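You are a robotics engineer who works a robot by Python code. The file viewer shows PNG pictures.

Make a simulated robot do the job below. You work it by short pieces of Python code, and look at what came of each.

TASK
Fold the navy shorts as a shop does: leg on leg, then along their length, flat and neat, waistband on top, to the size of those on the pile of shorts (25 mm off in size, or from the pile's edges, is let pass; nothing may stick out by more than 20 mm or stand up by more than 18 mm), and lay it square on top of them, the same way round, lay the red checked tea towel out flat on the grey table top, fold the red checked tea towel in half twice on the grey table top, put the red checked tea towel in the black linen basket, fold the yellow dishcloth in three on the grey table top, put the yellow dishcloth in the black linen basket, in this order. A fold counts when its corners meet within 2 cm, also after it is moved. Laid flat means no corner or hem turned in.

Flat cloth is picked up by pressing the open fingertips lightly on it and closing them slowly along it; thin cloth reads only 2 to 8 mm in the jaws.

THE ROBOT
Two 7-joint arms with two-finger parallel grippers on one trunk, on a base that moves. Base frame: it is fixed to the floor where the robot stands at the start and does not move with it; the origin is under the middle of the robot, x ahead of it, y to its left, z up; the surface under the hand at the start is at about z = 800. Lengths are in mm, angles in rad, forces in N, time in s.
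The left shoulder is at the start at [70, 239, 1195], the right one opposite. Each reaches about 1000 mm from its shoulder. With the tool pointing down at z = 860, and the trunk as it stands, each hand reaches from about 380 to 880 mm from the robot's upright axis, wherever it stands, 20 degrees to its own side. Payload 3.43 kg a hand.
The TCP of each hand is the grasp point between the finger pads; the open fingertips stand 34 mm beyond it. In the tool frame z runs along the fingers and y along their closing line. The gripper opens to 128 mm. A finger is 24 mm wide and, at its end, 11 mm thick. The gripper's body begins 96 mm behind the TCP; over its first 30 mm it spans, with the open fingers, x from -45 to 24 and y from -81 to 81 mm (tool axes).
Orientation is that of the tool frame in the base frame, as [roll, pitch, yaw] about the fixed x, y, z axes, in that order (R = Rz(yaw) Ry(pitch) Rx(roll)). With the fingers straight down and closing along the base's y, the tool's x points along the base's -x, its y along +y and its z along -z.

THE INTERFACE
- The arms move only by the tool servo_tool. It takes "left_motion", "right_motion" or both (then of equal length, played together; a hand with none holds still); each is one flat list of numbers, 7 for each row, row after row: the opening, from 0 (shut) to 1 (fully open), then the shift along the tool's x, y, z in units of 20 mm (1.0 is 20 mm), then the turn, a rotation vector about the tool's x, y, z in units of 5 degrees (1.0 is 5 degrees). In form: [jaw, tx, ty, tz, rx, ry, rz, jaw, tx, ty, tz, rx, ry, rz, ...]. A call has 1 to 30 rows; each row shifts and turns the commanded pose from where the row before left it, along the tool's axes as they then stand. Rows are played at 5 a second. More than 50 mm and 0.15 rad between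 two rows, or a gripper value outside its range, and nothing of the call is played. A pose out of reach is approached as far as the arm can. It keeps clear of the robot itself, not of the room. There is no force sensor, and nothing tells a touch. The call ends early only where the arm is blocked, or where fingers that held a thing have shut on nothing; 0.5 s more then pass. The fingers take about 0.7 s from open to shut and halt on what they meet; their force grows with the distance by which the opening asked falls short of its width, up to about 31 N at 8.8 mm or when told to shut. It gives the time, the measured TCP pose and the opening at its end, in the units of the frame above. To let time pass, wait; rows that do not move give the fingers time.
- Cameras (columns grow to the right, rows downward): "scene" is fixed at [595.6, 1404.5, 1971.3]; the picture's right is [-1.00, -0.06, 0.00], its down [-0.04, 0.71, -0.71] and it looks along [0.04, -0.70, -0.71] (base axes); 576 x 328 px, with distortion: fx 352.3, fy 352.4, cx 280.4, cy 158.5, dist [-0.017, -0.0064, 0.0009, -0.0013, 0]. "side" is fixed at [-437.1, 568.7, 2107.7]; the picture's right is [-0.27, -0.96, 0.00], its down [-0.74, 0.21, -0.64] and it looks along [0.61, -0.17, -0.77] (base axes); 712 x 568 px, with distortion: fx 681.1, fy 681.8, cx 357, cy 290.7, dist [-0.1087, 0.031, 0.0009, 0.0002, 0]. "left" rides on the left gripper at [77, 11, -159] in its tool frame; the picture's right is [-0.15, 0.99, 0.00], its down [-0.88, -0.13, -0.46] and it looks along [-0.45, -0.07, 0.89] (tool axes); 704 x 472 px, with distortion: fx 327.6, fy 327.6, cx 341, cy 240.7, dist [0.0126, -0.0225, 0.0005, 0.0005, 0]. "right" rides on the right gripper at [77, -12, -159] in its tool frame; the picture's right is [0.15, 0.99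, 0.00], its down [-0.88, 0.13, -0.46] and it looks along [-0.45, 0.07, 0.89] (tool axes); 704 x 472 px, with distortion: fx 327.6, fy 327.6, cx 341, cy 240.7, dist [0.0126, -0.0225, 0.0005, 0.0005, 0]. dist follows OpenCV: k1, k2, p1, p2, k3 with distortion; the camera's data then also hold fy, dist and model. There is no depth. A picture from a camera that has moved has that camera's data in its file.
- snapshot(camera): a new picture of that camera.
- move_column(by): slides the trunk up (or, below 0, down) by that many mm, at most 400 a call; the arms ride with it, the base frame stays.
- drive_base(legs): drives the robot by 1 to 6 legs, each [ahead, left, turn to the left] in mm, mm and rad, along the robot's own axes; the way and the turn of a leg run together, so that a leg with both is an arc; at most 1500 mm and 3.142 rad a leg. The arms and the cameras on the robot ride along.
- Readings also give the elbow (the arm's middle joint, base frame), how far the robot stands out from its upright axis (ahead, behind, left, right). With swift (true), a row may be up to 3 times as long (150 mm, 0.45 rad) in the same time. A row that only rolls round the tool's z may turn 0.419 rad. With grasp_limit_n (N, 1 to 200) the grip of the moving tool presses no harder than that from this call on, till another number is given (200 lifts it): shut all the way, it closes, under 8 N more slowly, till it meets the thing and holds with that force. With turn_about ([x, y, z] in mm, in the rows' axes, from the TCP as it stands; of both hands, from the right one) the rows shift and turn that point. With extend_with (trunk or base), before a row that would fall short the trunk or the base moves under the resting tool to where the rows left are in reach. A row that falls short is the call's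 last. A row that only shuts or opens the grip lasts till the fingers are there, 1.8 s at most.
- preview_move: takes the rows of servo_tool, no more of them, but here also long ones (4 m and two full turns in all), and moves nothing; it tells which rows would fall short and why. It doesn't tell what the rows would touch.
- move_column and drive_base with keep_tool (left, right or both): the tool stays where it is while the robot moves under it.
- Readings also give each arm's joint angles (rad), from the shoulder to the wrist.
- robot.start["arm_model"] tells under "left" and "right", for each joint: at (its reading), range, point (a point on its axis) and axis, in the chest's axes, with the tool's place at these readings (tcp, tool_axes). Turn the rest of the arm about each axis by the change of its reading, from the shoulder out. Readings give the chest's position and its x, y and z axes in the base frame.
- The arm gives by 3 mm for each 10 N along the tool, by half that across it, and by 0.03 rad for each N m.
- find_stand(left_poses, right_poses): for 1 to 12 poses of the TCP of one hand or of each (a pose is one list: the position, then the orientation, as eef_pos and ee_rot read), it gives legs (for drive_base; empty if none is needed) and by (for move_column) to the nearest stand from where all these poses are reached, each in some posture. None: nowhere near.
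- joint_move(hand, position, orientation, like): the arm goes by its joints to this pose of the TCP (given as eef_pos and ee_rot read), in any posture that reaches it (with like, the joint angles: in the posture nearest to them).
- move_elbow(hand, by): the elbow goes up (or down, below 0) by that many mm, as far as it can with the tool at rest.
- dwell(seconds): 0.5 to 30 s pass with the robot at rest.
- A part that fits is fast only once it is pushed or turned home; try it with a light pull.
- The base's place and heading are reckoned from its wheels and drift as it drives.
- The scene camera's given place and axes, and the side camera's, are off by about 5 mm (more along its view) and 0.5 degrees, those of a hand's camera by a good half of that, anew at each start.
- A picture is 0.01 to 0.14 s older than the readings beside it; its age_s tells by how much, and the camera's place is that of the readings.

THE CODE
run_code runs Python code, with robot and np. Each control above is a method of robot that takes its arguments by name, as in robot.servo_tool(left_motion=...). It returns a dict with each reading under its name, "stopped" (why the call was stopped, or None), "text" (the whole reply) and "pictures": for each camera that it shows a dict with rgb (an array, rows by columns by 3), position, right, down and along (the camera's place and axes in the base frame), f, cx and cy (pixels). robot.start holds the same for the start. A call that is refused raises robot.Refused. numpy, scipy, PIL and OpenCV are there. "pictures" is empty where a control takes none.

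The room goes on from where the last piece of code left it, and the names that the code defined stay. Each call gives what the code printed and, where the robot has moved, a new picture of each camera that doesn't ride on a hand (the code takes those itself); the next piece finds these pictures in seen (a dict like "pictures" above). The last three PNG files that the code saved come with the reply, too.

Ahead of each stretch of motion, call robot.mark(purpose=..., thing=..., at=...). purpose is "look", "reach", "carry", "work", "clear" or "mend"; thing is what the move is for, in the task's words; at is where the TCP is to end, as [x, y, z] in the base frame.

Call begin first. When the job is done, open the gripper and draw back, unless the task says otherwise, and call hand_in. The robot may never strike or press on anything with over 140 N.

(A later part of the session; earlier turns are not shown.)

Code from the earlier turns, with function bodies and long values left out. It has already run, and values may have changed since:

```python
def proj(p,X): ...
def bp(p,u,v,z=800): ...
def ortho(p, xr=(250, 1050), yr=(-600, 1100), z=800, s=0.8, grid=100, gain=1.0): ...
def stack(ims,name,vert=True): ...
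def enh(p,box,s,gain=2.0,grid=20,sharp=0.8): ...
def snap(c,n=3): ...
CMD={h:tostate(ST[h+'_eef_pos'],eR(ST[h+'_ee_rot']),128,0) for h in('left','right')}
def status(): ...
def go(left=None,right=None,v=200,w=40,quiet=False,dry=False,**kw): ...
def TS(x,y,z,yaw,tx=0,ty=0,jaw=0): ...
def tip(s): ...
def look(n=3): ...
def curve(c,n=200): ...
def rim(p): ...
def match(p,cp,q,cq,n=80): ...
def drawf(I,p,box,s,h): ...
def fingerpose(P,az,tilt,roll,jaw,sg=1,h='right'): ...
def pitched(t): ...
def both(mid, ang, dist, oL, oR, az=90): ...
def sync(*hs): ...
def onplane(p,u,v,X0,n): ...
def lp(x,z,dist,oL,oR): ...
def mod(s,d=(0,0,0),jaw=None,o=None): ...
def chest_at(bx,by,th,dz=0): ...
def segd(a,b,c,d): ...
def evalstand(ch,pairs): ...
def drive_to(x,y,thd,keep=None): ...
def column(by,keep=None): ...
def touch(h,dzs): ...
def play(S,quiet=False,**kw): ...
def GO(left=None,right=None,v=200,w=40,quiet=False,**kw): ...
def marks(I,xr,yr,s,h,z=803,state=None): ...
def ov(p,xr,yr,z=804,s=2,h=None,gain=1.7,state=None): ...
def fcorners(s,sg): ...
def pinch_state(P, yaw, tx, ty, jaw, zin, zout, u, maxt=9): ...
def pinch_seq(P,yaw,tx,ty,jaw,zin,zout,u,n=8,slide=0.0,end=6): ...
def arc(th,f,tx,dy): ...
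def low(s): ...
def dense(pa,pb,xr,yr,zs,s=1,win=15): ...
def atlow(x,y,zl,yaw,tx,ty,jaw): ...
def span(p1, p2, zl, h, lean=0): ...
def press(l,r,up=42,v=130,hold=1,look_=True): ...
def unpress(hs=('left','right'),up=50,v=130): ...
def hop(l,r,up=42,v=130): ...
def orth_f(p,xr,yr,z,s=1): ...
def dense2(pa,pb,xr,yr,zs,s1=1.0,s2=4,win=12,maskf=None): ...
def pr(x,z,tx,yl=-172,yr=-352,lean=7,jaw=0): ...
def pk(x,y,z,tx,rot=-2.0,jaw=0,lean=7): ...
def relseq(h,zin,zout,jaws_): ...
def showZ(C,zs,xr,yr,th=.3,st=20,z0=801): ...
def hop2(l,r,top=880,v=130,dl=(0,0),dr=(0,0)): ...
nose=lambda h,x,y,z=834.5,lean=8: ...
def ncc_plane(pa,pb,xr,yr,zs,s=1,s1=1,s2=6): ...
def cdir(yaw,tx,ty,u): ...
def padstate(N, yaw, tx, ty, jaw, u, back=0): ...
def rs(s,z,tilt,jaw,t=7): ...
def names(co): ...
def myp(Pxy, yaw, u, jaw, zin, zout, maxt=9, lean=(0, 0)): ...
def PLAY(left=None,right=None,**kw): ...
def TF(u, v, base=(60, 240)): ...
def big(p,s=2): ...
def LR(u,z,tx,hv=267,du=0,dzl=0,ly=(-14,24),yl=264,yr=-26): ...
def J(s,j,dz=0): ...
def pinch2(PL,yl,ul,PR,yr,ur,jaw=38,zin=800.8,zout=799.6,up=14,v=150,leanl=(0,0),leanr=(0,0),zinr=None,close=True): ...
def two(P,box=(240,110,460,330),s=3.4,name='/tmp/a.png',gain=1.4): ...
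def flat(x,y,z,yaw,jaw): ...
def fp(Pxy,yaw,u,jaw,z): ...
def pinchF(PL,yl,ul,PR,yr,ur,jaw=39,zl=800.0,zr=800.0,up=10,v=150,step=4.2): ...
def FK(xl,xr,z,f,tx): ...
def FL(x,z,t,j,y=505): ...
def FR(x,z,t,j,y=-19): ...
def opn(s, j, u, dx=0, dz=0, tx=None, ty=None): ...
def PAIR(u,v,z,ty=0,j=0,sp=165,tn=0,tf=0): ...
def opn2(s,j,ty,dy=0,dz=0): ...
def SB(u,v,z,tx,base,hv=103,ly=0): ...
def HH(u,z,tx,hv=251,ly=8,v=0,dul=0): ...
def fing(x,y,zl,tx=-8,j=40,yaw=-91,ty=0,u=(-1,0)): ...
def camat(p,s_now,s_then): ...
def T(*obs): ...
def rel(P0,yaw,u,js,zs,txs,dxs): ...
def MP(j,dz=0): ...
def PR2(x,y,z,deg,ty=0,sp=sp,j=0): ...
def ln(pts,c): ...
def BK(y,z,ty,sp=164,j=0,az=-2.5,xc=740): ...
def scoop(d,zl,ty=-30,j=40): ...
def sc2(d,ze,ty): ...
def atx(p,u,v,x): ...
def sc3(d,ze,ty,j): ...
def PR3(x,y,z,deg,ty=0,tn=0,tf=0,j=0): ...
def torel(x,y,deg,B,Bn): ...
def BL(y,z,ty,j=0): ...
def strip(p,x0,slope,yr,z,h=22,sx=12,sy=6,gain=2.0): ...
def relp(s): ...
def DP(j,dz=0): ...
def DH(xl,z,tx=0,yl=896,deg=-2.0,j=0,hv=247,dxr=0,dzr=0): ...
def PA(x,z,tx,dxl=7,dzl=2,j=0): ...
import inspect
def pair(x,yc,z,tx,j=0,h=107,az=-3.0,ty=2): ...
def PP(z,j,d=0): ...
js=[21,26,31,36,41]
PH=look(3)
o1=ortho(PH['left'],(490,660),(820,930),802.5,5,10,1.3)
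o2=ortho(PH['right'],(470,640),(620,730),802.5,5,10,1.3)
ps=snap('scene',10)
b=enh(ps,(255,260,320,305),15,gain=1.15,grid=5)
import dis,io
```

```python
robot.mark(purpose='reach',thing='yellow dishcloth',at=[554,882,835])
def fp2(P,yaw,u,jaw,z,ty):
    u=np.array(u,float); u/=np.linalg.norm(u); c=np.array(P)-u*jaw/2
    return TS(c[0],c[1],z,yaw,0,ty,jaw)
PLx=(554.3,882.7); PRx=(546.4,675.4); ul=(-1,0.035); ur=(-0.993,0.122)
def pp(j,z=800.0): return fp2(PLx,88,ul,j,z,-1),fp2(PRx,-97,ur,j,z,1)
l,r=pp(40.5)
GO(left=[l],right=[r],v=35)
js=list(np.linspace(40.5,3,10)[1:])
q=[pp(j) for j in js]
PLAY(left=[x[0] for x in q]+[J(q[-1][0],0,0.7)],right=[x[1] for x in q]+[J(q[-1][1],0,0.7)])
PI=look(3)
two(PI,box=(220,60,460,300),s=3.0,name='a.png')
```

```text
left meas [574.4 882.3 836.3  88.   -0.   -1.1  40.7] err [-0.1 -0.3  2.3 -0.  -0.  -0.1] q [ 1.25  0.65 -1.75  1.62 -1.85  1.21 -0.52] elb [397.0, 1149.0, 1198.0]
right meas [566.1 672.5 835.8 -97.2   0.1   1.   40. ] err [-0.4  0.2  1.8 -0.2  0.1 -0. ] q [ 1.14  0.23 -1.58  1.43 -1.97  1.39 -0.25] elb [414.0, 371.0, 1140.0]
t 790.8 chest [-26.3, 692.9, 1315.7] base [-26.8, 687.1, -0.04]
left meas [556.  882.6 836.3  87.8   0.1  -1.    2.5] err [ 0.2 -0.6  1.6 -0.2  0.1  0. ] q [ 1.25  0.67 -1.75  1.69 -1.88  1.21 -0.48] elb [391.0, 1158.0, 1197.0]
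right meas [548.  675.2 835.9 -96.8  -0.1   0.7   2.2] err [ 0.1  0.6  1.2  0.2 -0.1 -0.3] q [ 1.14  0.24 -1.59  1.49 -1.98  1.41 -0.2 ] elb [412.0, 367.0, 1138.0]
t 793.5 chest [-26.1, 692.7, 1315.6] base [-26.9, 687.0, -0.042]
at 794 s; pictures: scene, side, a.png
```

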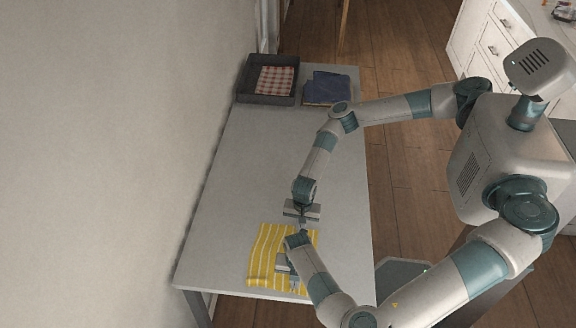

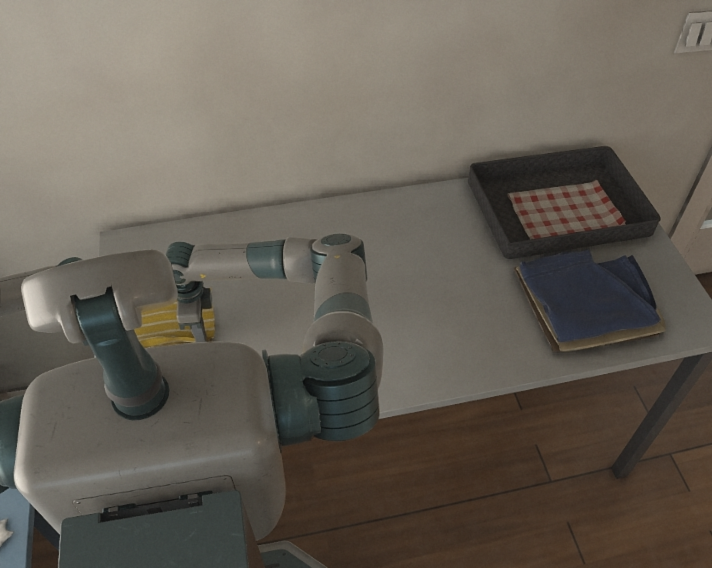

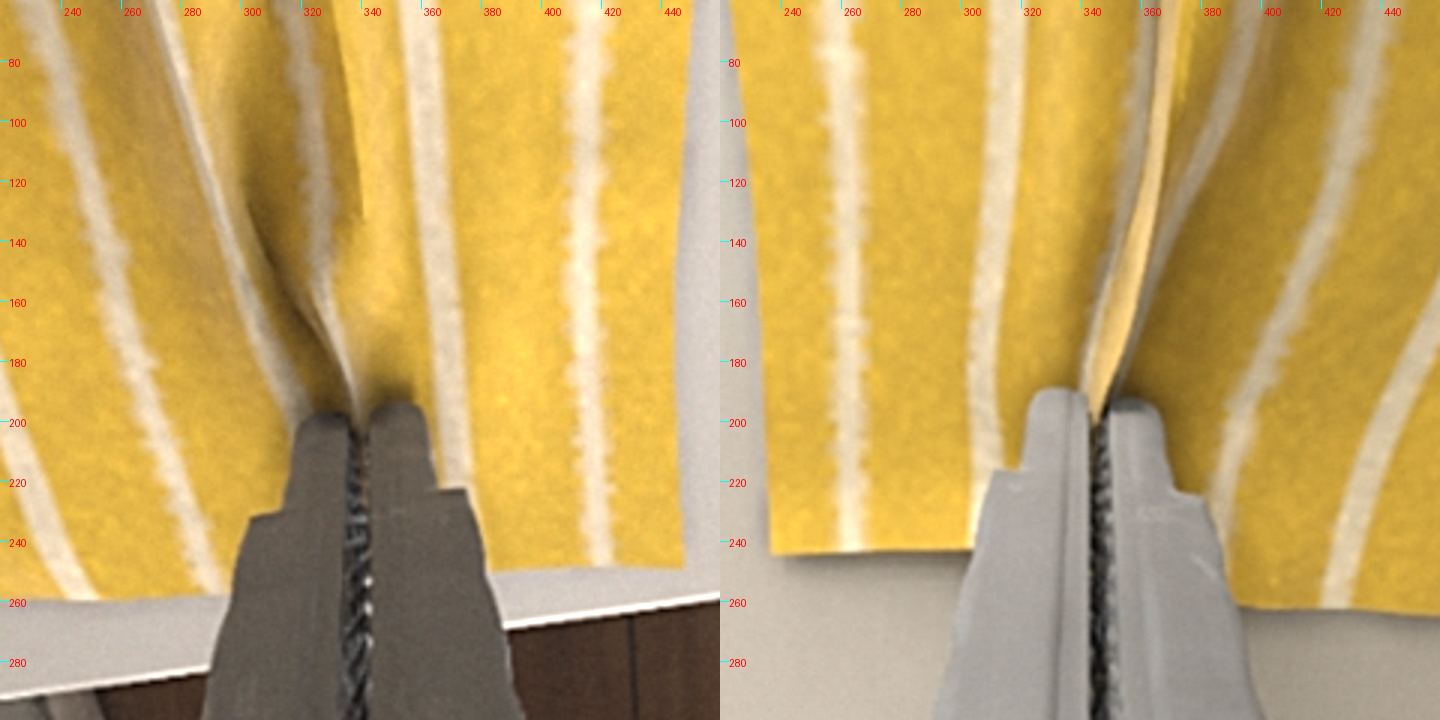

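```python
robot.mark(purpose='work',thing='yellow dishcloth',at=[540,882,1020])
def P2(x,yc,z,tx,j=0,h=104.5,az=-2.5,ty=2,dxl=0,dzl=0,dxr=0,dzr=0):
    a=np.radians(az); d=np.array([-np.sin(a),np.cos(a)])*h
    return TS(x+d[0]+dxl,yc+d[1],z+dzl,90+az,tx,-ty,j),TS(x-d[0]+dxr,yc-d[1],z+dzr,-90+az,tx,ty,j)
ks=[P2(552,779,835,0),P2(552,779,890,0,h=105)]
GO(left=[k[0] for k in ks],right=[k[1] for k in ks],v=80,quiet=True)
PI=look(3)
two(PI,box=(220,0,460,300),s=3.0,name='a.png')
ps=snap('scene',10)
b=enh(ps,(255,230,330,305),13,gain=1.15,grid=5); b.save('b.png')
status()
```

```text
left meas [555.8 884.7 923.3  87.4  -0.1  -1.8   2.5] err [-0.8 -0.4 -0.7 -0.1 -0.1  0.2] q [ 1.37  0.73 -1.71  1.82 -1.78  1.32 -0.46] elb [390.0, 1178.0, 1244.0]
right meas [547.2 672.9 923.9 -92.5   0.1   1.9   2.2] err [-0.2 -0.  -0.1 -0.   0.1 -0.1] q [ 1.25  0.28 -1.53  1.63 -1.88  1.5  -0.22] elb [426.0, 347.0, 1184.0]
t 795.5 chest [-25.2, 692.9, 1315.7] base [-26.8, 687.0, -0.042]
at 796 s; pictures: scene, side, a.png, b.png
```

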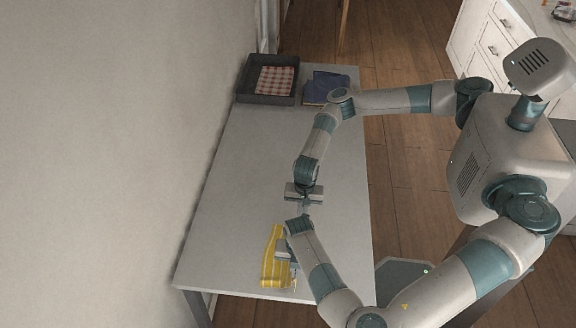

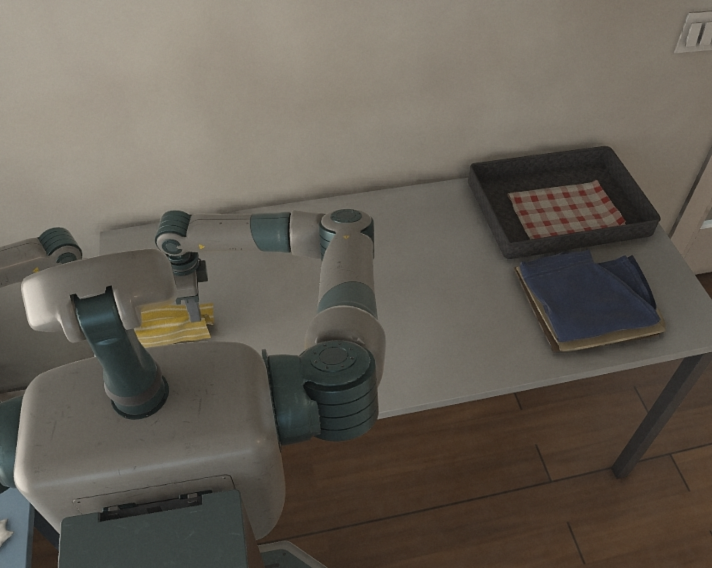

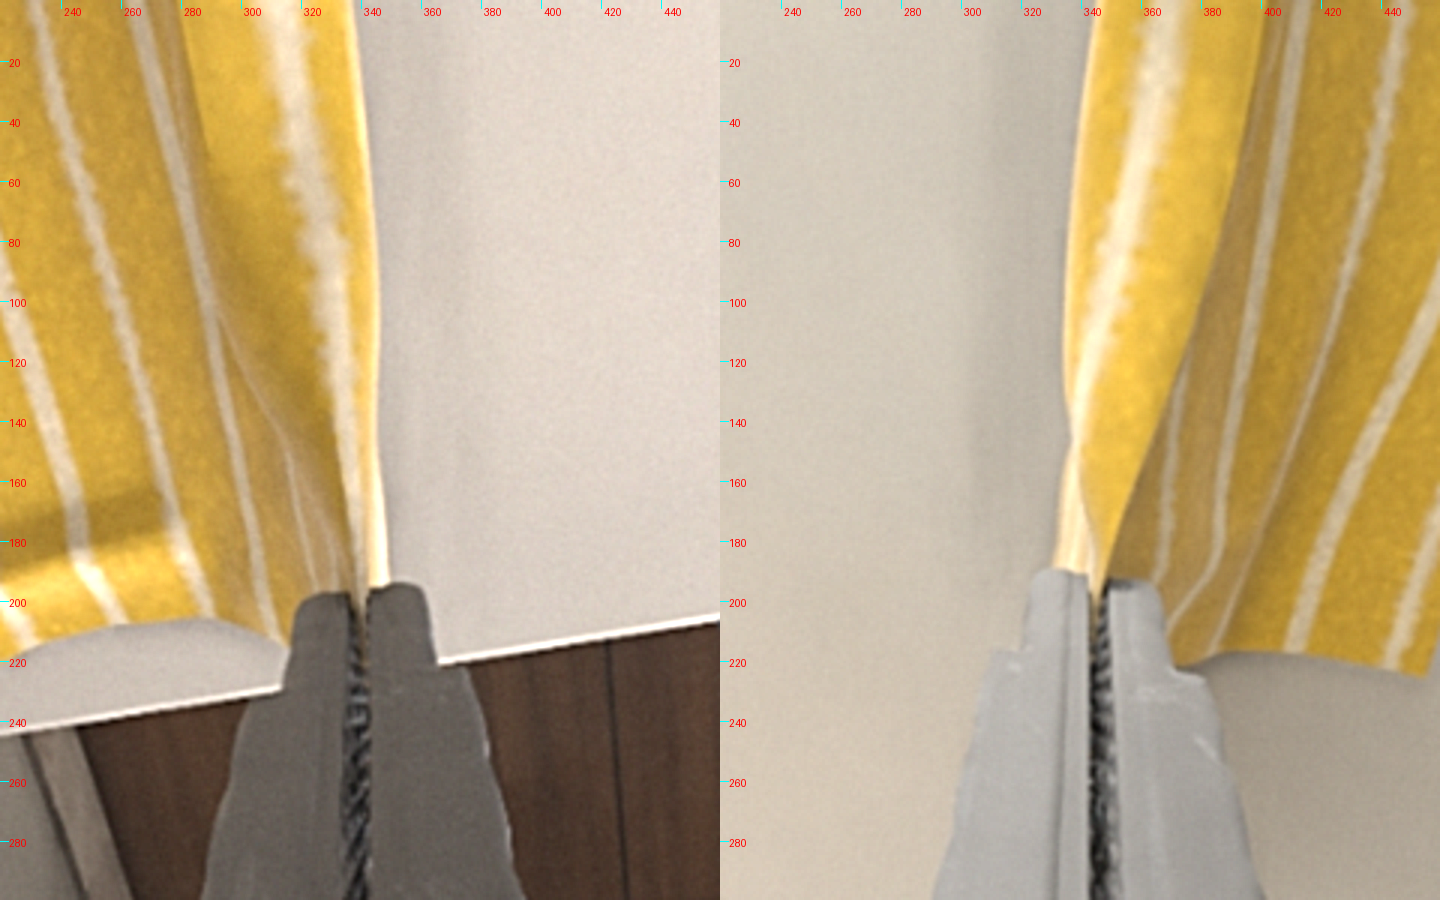

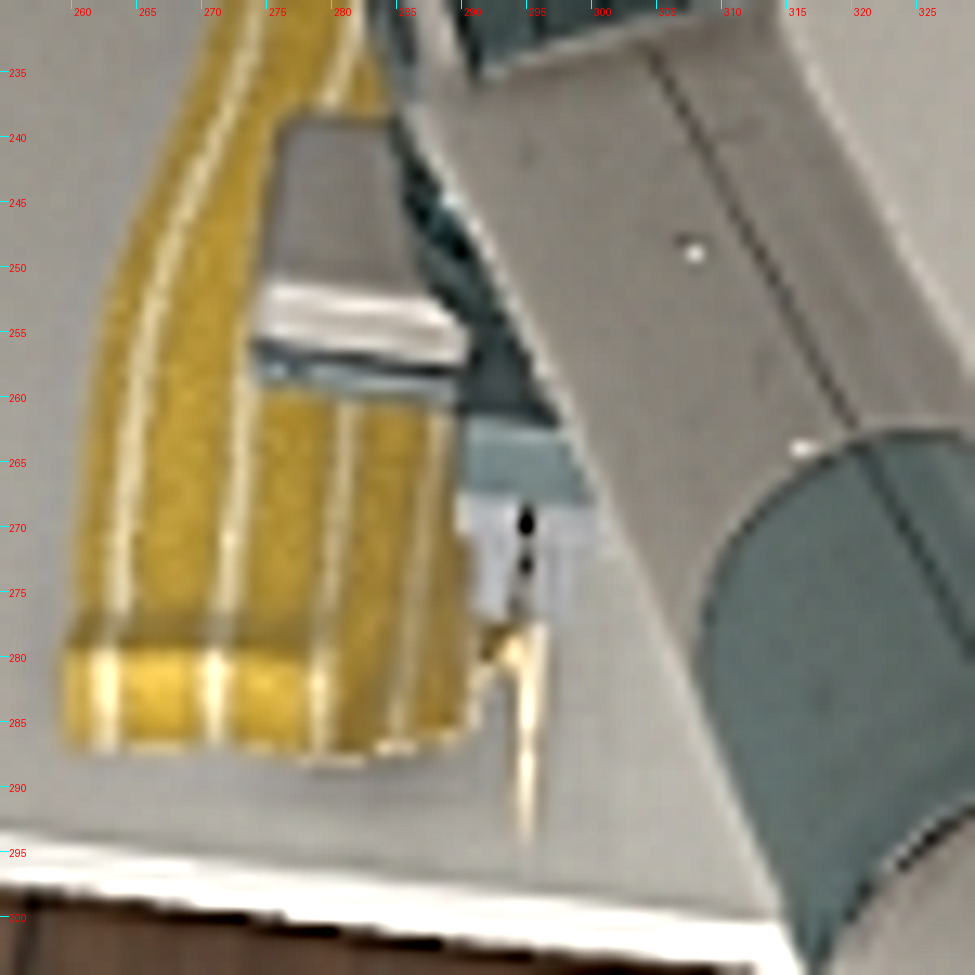

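```python
robot.mark(purpose='carry',thing='yellow dishcloth',at=[272,435,1020])
ks=[P2(560,760,950,0,h=106),P2(590,700,1000,3,h=106,az=-2.4)]
GO(left=[k[0] for k in ks],right=[k[1] for k in ks],v=160,quiet=True)
drive_to(-378,367,-3.3)
status()
PI=look(3)
two(PI,box=(160,0,520,300),s=2.0,name='a.png')
```

```text
left meas [ 265.7  473.7 1032.9   86.9    3.    -2.2    2.5] err [0. 0. 0. 0. 0. 0.] q [ 1.54  0.58 -1.64  1.77 -1.66  1.44 -0.38] elb [108.0, 789.0, 1300.0]
right meas [ 255.4  258.9 1033.3  -93.1    3.     2.     2.2] err [0. 0. 0. 0. 0. 0.] q [ 1.4   0.44 -1.44  1.72 -1.76  1.6  -0.31] elb [87.0, -52.0, 1251.0]
t 802.5 chest [-352.0, 364.6, 1315.1] base [-360.0, 366.7, -0.047]
left meas [ 265.7  473.7 1032.9   86.9    3.    -2.2    2.5] err [0. 0. 0. 0. 0. 0.] q [ 1.54  0.58 -1.64  1.77 -1.66  1.44 -0.38] elb [108.0, 789.0, 1300.0]
right meas [ 255.4  258.9 1033.3  -93.1    3.     2.     2.2] err [0. 0. 0. 0. 0. 0.] q [ 1.4   0.44 -1.44  1.72 -1.76  1.6  -0.31] elb [87.0, -52.0, 1251.0]
t 802.5 chest [-352.0, 364.6, 1315.1] base [-360.0, 366.7, -0.047]
at 803 s; pictures: scene, side, a.png
```

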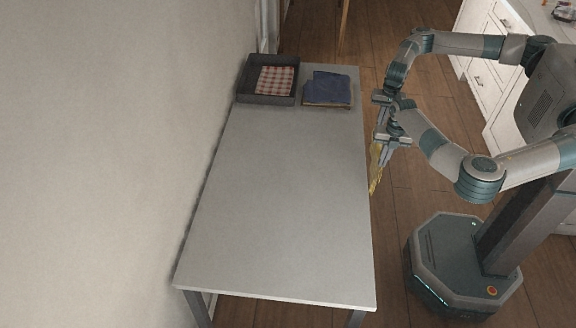

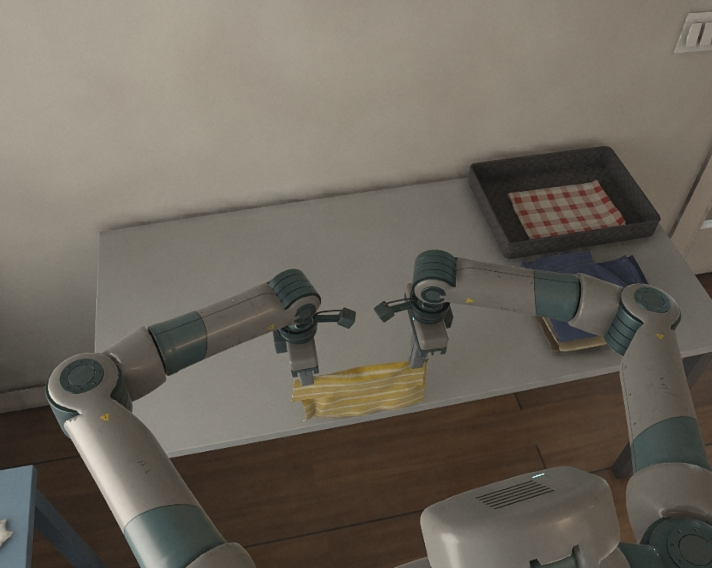

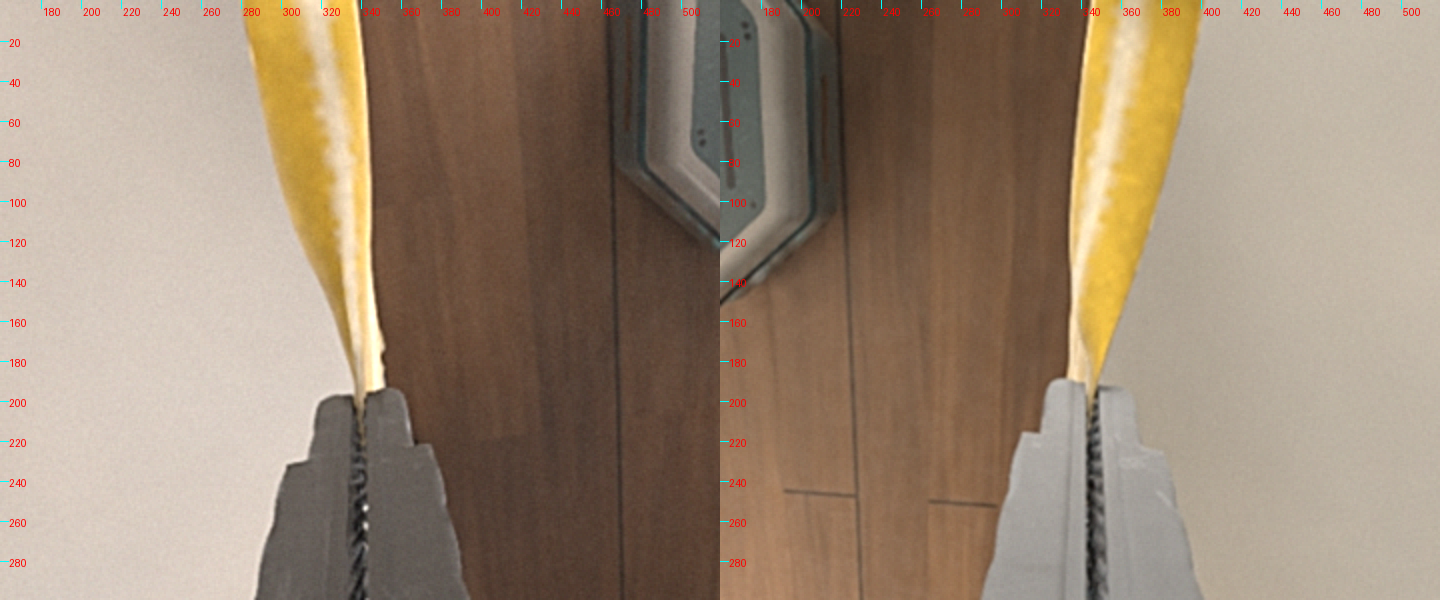

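```python
pq=snap('side',8); ps=snap('scene',8)
enh(pq,(280,345,440,435),8,gain=1.5,grid=10).save('a.png')
enh(ps,(355,120,410,205),11,gain=1.3,grid=5).save('b.png')
o1=ortho(PI['left'],(200,340),(300,700),801,2,20,1.2); o2=ortho(PI['right'],(200,340),(30,430),801,2,20,1.2)
stack([o1,o2],'c.png',False)
```

```text
at 805 s; pictures: a.png, b.png, c.png
```

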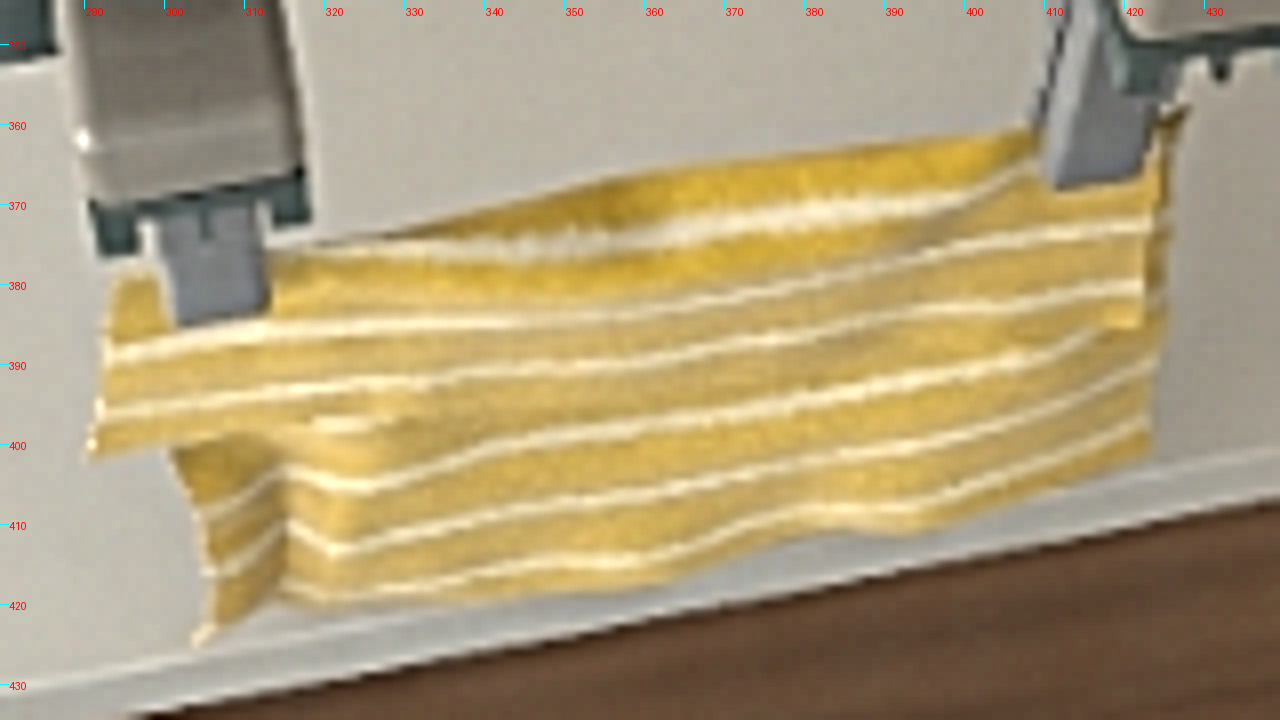

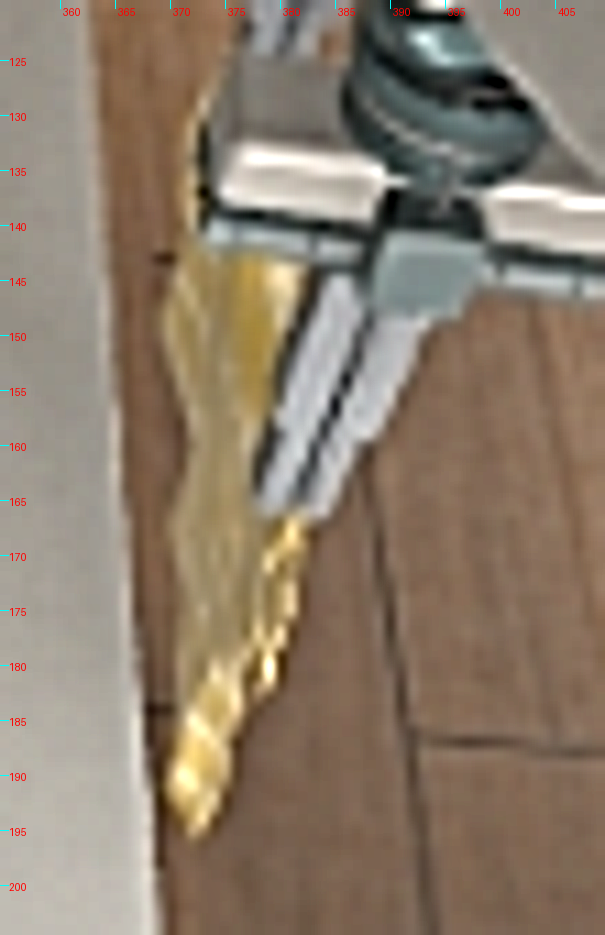

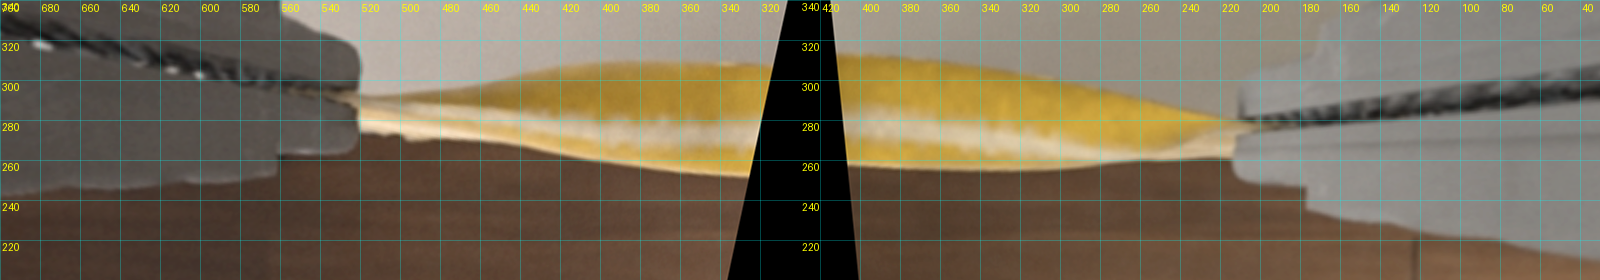

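```python
def onplane(p,u,v,x0,y0=366,az=-2.7):
    A=bp(p,u,v,800); O=p['position']; d=A-O; n=np.array([np.cos(np.radians(az)),np.sin(np.radians(az)),0])
    t=(np.array([x0,y0,0])-O)@n/(d@n); return O+t*d
print('tipL',tip(CMD['left']),proj(pq,tip(CMD['left'])),'tipR',tip(CMD['right']),proj(pq,tip(CMD['right'])))
pts=dict(fingL=(307.5,384.3),fingR=(417,367.3),crestL=(294.5,379.5),crestR=(427,358.5),flapL=(291,401.5),flapR=(422,385),baseL=(304,425),baseR=(423.3,401.3),longL=(301,400.5),longR=(425,385))
for k,uv in pts.items(): print(k,onplane(pq,*uv,256).round(0),onplane(pq,*uv,266).round(0))
```

```text
tipL [267.45 472.42 998.97] [303.98 377.67] tipR [257.18 260.06 999.37] [411.19 357.46]
fingL [261. 468. 983.] [271. 466. 967.]
fingR [250. 248. 969.] [260. 243. 953.]
crestL [ 262.  491. 1009.] [272. 490. 993.]
crestR [250. 230. 995.] [259. 225. 979.]
flapL [262. 504. 932.] [272. 503. 915.]
flapR [250. 232. 897.] [259. 227. 880.]
baseL [262. 484. 827.] [271. 482. 809.]
baseR [249. 223. 827.] [259. 218. 809.]
longL [262. 484. 928.] [272. 483. 911.]
longR [249. 225. 895.] [259. 220. 877.]
at 805 s; pictures: none, as the robot has not moved
```

```python
robot.mark(purpose='mend',thing='yellow dishcloth',at=[425,472,850])
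column(-205,keep='both')
status()
def P3(x,z,tx,yc=360,**k): return P2(x,yc,z,tx,h=106,az=-2.7,**k)
ks=[P3(300,975,0),P3(385,890,0),P3(432,818,0)]
go(left=[k[0] for k in ks],right=[k[1] for k in ks],v=130,dry=True)
ks2=ks+[P3(430,900,10),P3(550,990,25),P3(510,962,22),P3(345,815,15)]
go(left=[k[0] for k in ks2],right=[k[1] for k in ks2],v=300,dry=True)
```

```text
left meas [ 265.6  473.8 1034.1   86.9    3.    -2.2    2.5] err [0. 0. 0. 0. 0. 0.] q [ 1.82  0.55 -1.5   1.69 -1.37  1.69 -0.42] elb [101.0, 780.0, 1207.0]
right meas [ 255.4  259.  1034.4  -93.1    3.     2.     2.2] err [0. 0. 0. 0. 0. 0.] q [ 1.68  0.4  -1.29  1.63 -1.48  1.83 -0.32] elb [95.0, -37.0, 1165.0]
t 808.8 chest [-353.2, 364.5, 1109.7] base [-360.0, 366.7, -0.047]
left meas [ 265.6  473.8 1034.1   86.9    3.    -2.2    2.5] err [0. 0. 0. 0. 0. 0.] q [ 1.82  0.55 -1.5   1.69 -1.37  1.69 -0.42] elb [101.0, 780.0, 1207.0]
right meas [ 255.4  259.  1034.4  -93.1    3.     2.     2.2] err [0. 0. 0. 0. 0. 0.] q [ 1.68  0.4  -1.29  1.63 -1.48  1.83 -0.32] elb [95.0, -37.0, 1165.0]
t 808.8 chest [-353.2, 364.5, 1109.7] base [-360.0, 366.7, -0.047]
preview 11 rows: every row is in reach
preview 22 rows: every row is in reach
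at 809 s; pictures: scene, side
```

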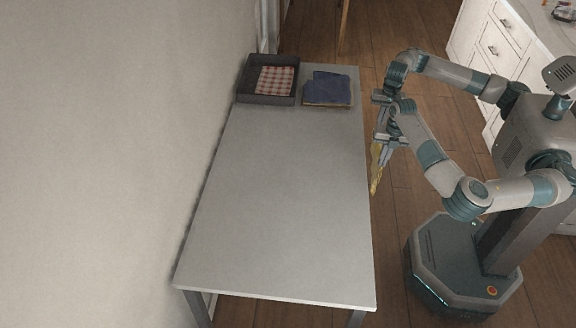

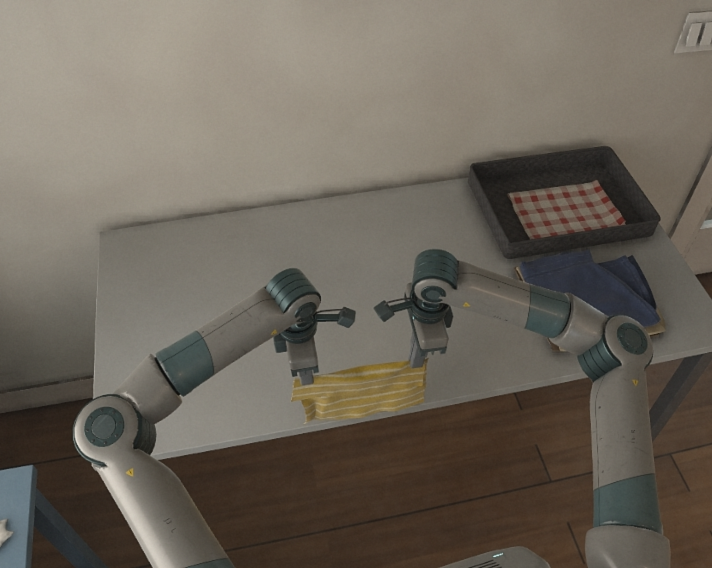

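```python
ks=[P3(258,968,0),P3(385,880,0),P3(436,816,0)]
GO(left=[k[0] for k in ks],right=[k[1] for k in ks],v=120,quiet=True)
PJ=look(4)
o1=ortho(PJ['left'],(230,470),(330,530),803,3.6,20,1.3); o2=ortho(PJ['right'],(230,470),(190,390),803,3.6,20,1.3)
stack([o1,o2],'a.png',False)
pq=snap('side',8); enh(pq,(280,330,440,435),8,gain=1.5,grid=10).save('b.png')
status()
```

```text
left meas [441.5 467.7 849.2  87.5   0.1  -1.9   2.5] err [ 0.5  0.6 -0.8  0.2  0.1  0.1] q [ 1.55  0.25 -1.59  0.86 -1.55  1.51 -0.96] elb [149.0, 655.0, 1101.0]
right meas [431.3 253.2 849.3 -92.5   0.1   2.1   2.2] err [ 0.3  0.3 -0.7  0.2  0.1  0.1] q [ 1.53  0.12 -1.53  0.76 -1.6   1.54 -0.93] elb [128.0, 83.0, 1094.0]
t 812.4 chest [-352.3, 364.4, 1110.0] base [-360.0, 366.7, -0.047]
at 812 s; pictures: scene, side, a.png, b.png
```

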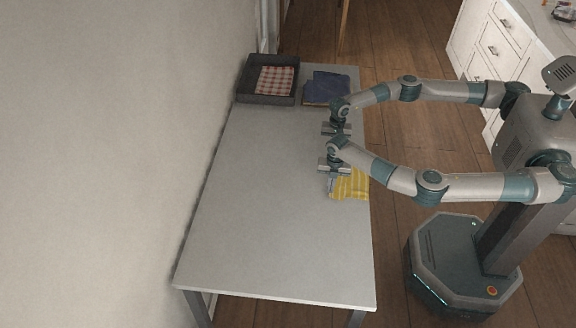

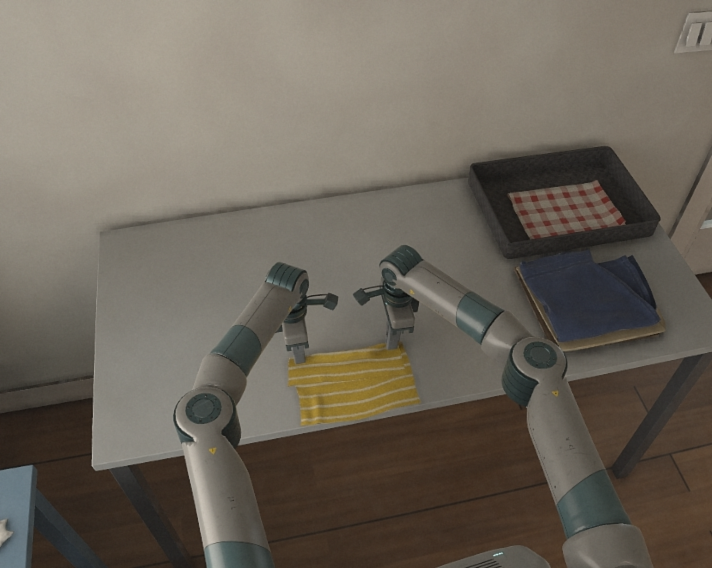

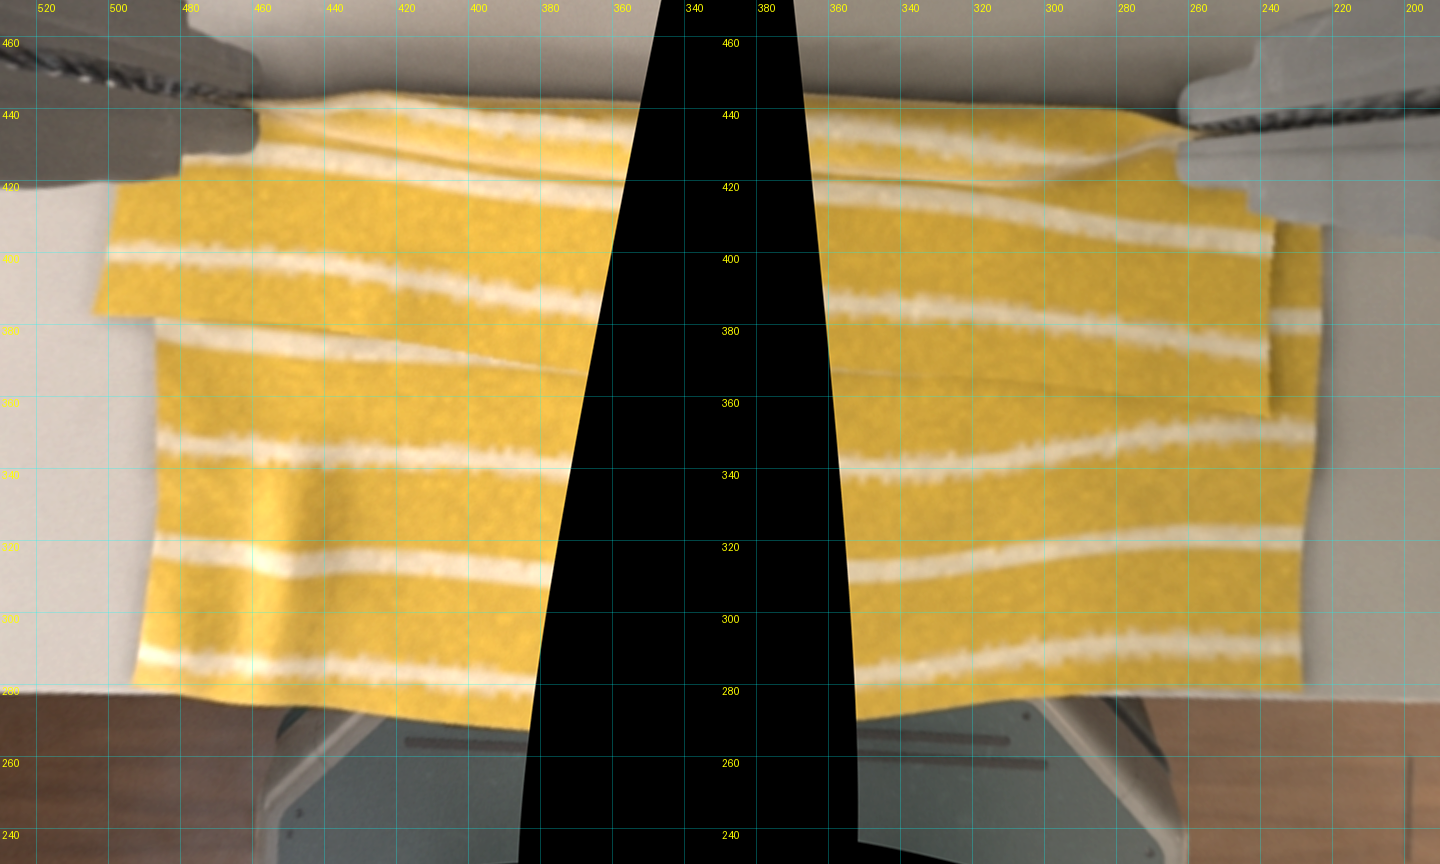

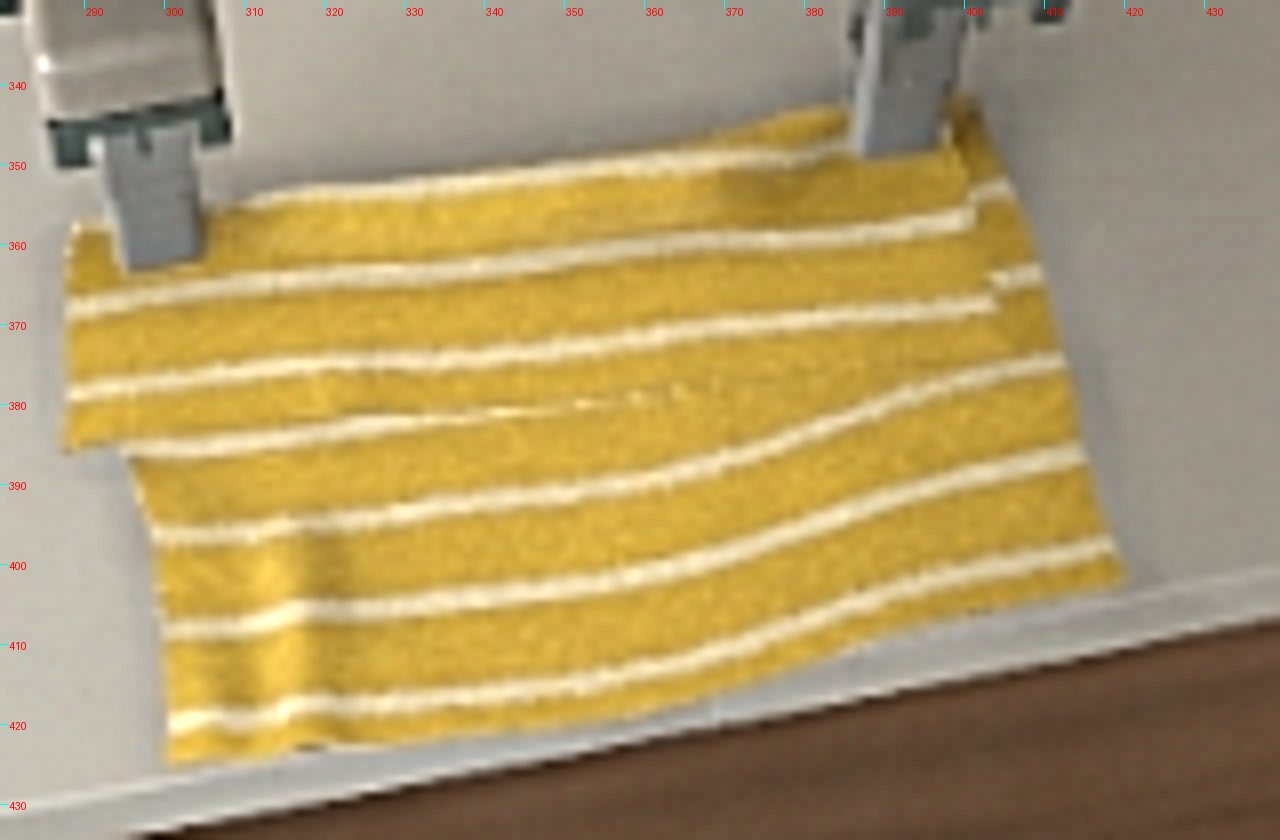

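```python
s0=CMD['left'].copy()
PLAY(left=[J(s0,8,0.3),J(s0,14,0.6),J(s0,17,1.0)])
GO(left=[TS(438,470,842,87.3,0,-2,22),TS(414,476,830,87,0,-1,36)],v=100,quiet=True)
PK=look(4)
ortho(PK['left'],(330,480),(410,530),803.5,7,10,1.3).save('a.png')
pq=snap('side',8); enh(pq,(275,335,355,435),9,gain=1.5,grid=10).save('b.png')
```

```text
left meas [441.8 467.  850.4  87.5  -0.1  -2.   16.9] err [ 0.8 -0.1 -0.6  0.2 -0.1 -0. ] q [ 1.55  0.25 -1.59  0.85 -1.54  1.52 -0.96] elb [149.0, 653.0, 1100.9]
right meas [430.9 253.5 849.1 -92.5   0.1   2.1   2.2] err [-0.1  0.6 -0.9  0.2  0.1  0.1] q [ 1.53  0.12 -1.53  0.76 -1.6   1.54 -0.93] elb [127.0, 83.0, 1094.0]
t 814.1 chest [-352.3, 364.4, 1110.0] base [-360.0, 366.7, -0.047]
at 816 s; pictures: scene, side, a.png, b.png
```

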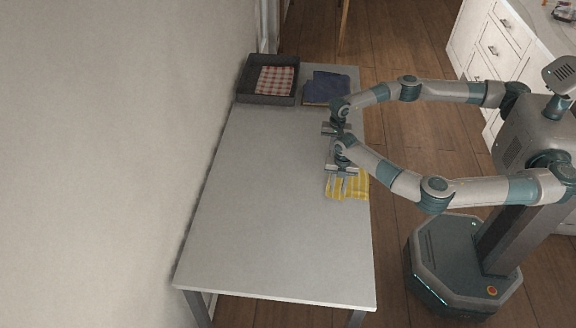

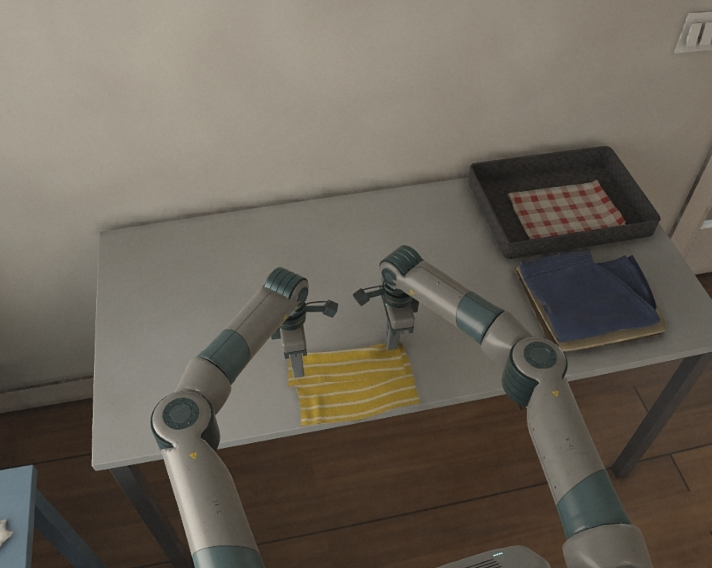

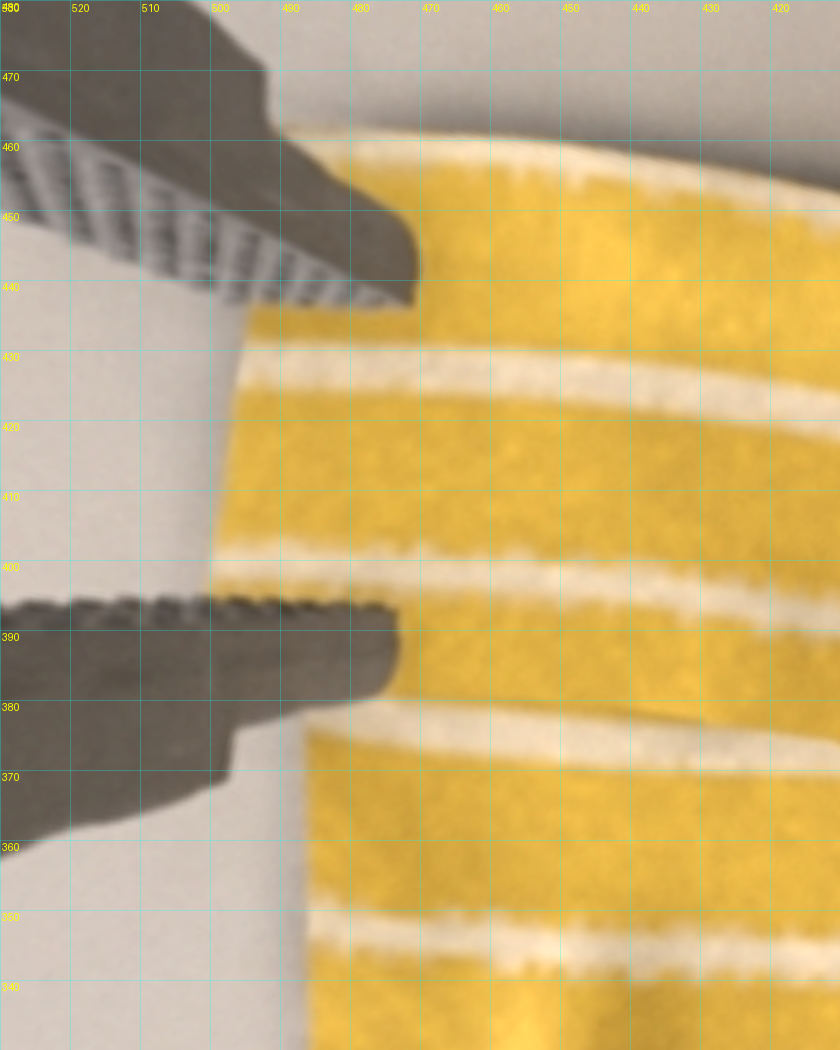

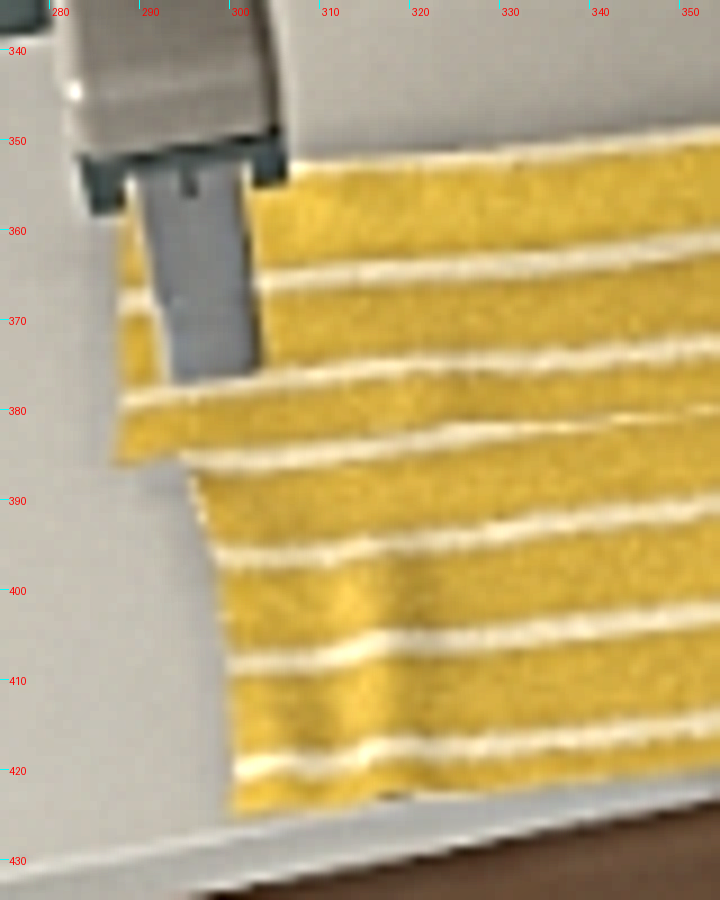

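```python
robot.mark(purpose='mend',thing='yellow dishcloth',at=[430,473,835])
PLx=(431.9,473); ul=(1,-0.05)
def pl(j,z=801.0): return fp2(PLx,87,ul,j,z,0)
GO(left=[J(pl(36.5),36.5,8)],v=80,quiet=True)
GO(left=[pl(36.5)],v=35)
js=list(np.linspace(36.5,3,9)[1:]); q=[pl(j) for j in js]
PLAY(left=q+[J(q[-1],0,0.7)])
GO(left=[TS(424,470,835,87,0,-1,0)],v=60,quiet=True)
PK=look(3)
enh(PK['left'],(240,90,440,290),4.5,gain=1.3,grid=20).save('a.png')
ps=snap('scene',8); enh(ps,(315,160,375,210),16,gain=1.15,grid=5).save('b.png')
status()
```

```text
left meas [413.6 474.2 837.4  87.    0.3  -0.1  35.6] err [-0.1  0.3  2.4  0.   0.3 -0.1] q [ 1.54  0.32 -1.61  1.05 -1.58  1.51 -0.85] elb [144.0, 686.0, 1097.0]
right meas [430.5 253.6 849.6 -92.5   0.1   2.1   2.2] err [-0.5  0.7 -0.4  0.2  0.1  0.1] q [ 1.53  0.12 -1.53  0.76 -1.6   1.54 -0.93] elb [128.0, 83.0, 1094.0]
t 817.5 chest [-353.1, 364.4, 1110.1] base [-360.0, 366.7, -0.047]
left meas [430.6 472.5 837.6  87.    0.   -0.1   7.6] err [ 0.2 -0.6  1.9  0.   0.  -0.1] q [ 1.54  0.27 -1.61  0.92 -1.57  1.51 -0.92] elb [147.0, 664.0, 1096.0]
right meas [430.5 253.6 849.5 -92.5   0.1   2.1   2.2] err [-0.5  0.7 -0.5  0.2  0.1  0.1] q [ 1.53  0.12 -1.53  0.76 -1.6   1.54 -0.93] elb [128.0, 84.0, 1094.0]
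t 824.3 chest [-353.4, 364.4, 1110.0] base [-360.0, 366.7, -0.047]
left meas [424.3 471.  868.   87.1  -0.   -1.    7.2] err [ 0.3  0.4 -1.   0.1 -0.   0. ] q [ 1.58  0.3  -1.59  0.98 -1.55  1.54 -0.89] elb [146.0, 675.0, 1112.0]
right meas [430.9 253.7 849.3 -92.5   0.1   2.1   2.2] err [-0.1  0.8 -0.7  0.2  0.1  0.1] q [ 1.53  0.12 -1.53  0.76 -1.6   1.54 -0.93] elb [127.0, 83.0, 1094.0]
t 825.6 chest [-352.4, 364.5, 1110.1] base [-360.0, 366.7, -0.047]
at 826 s; pictures: scene, side, a.png, b.png
```

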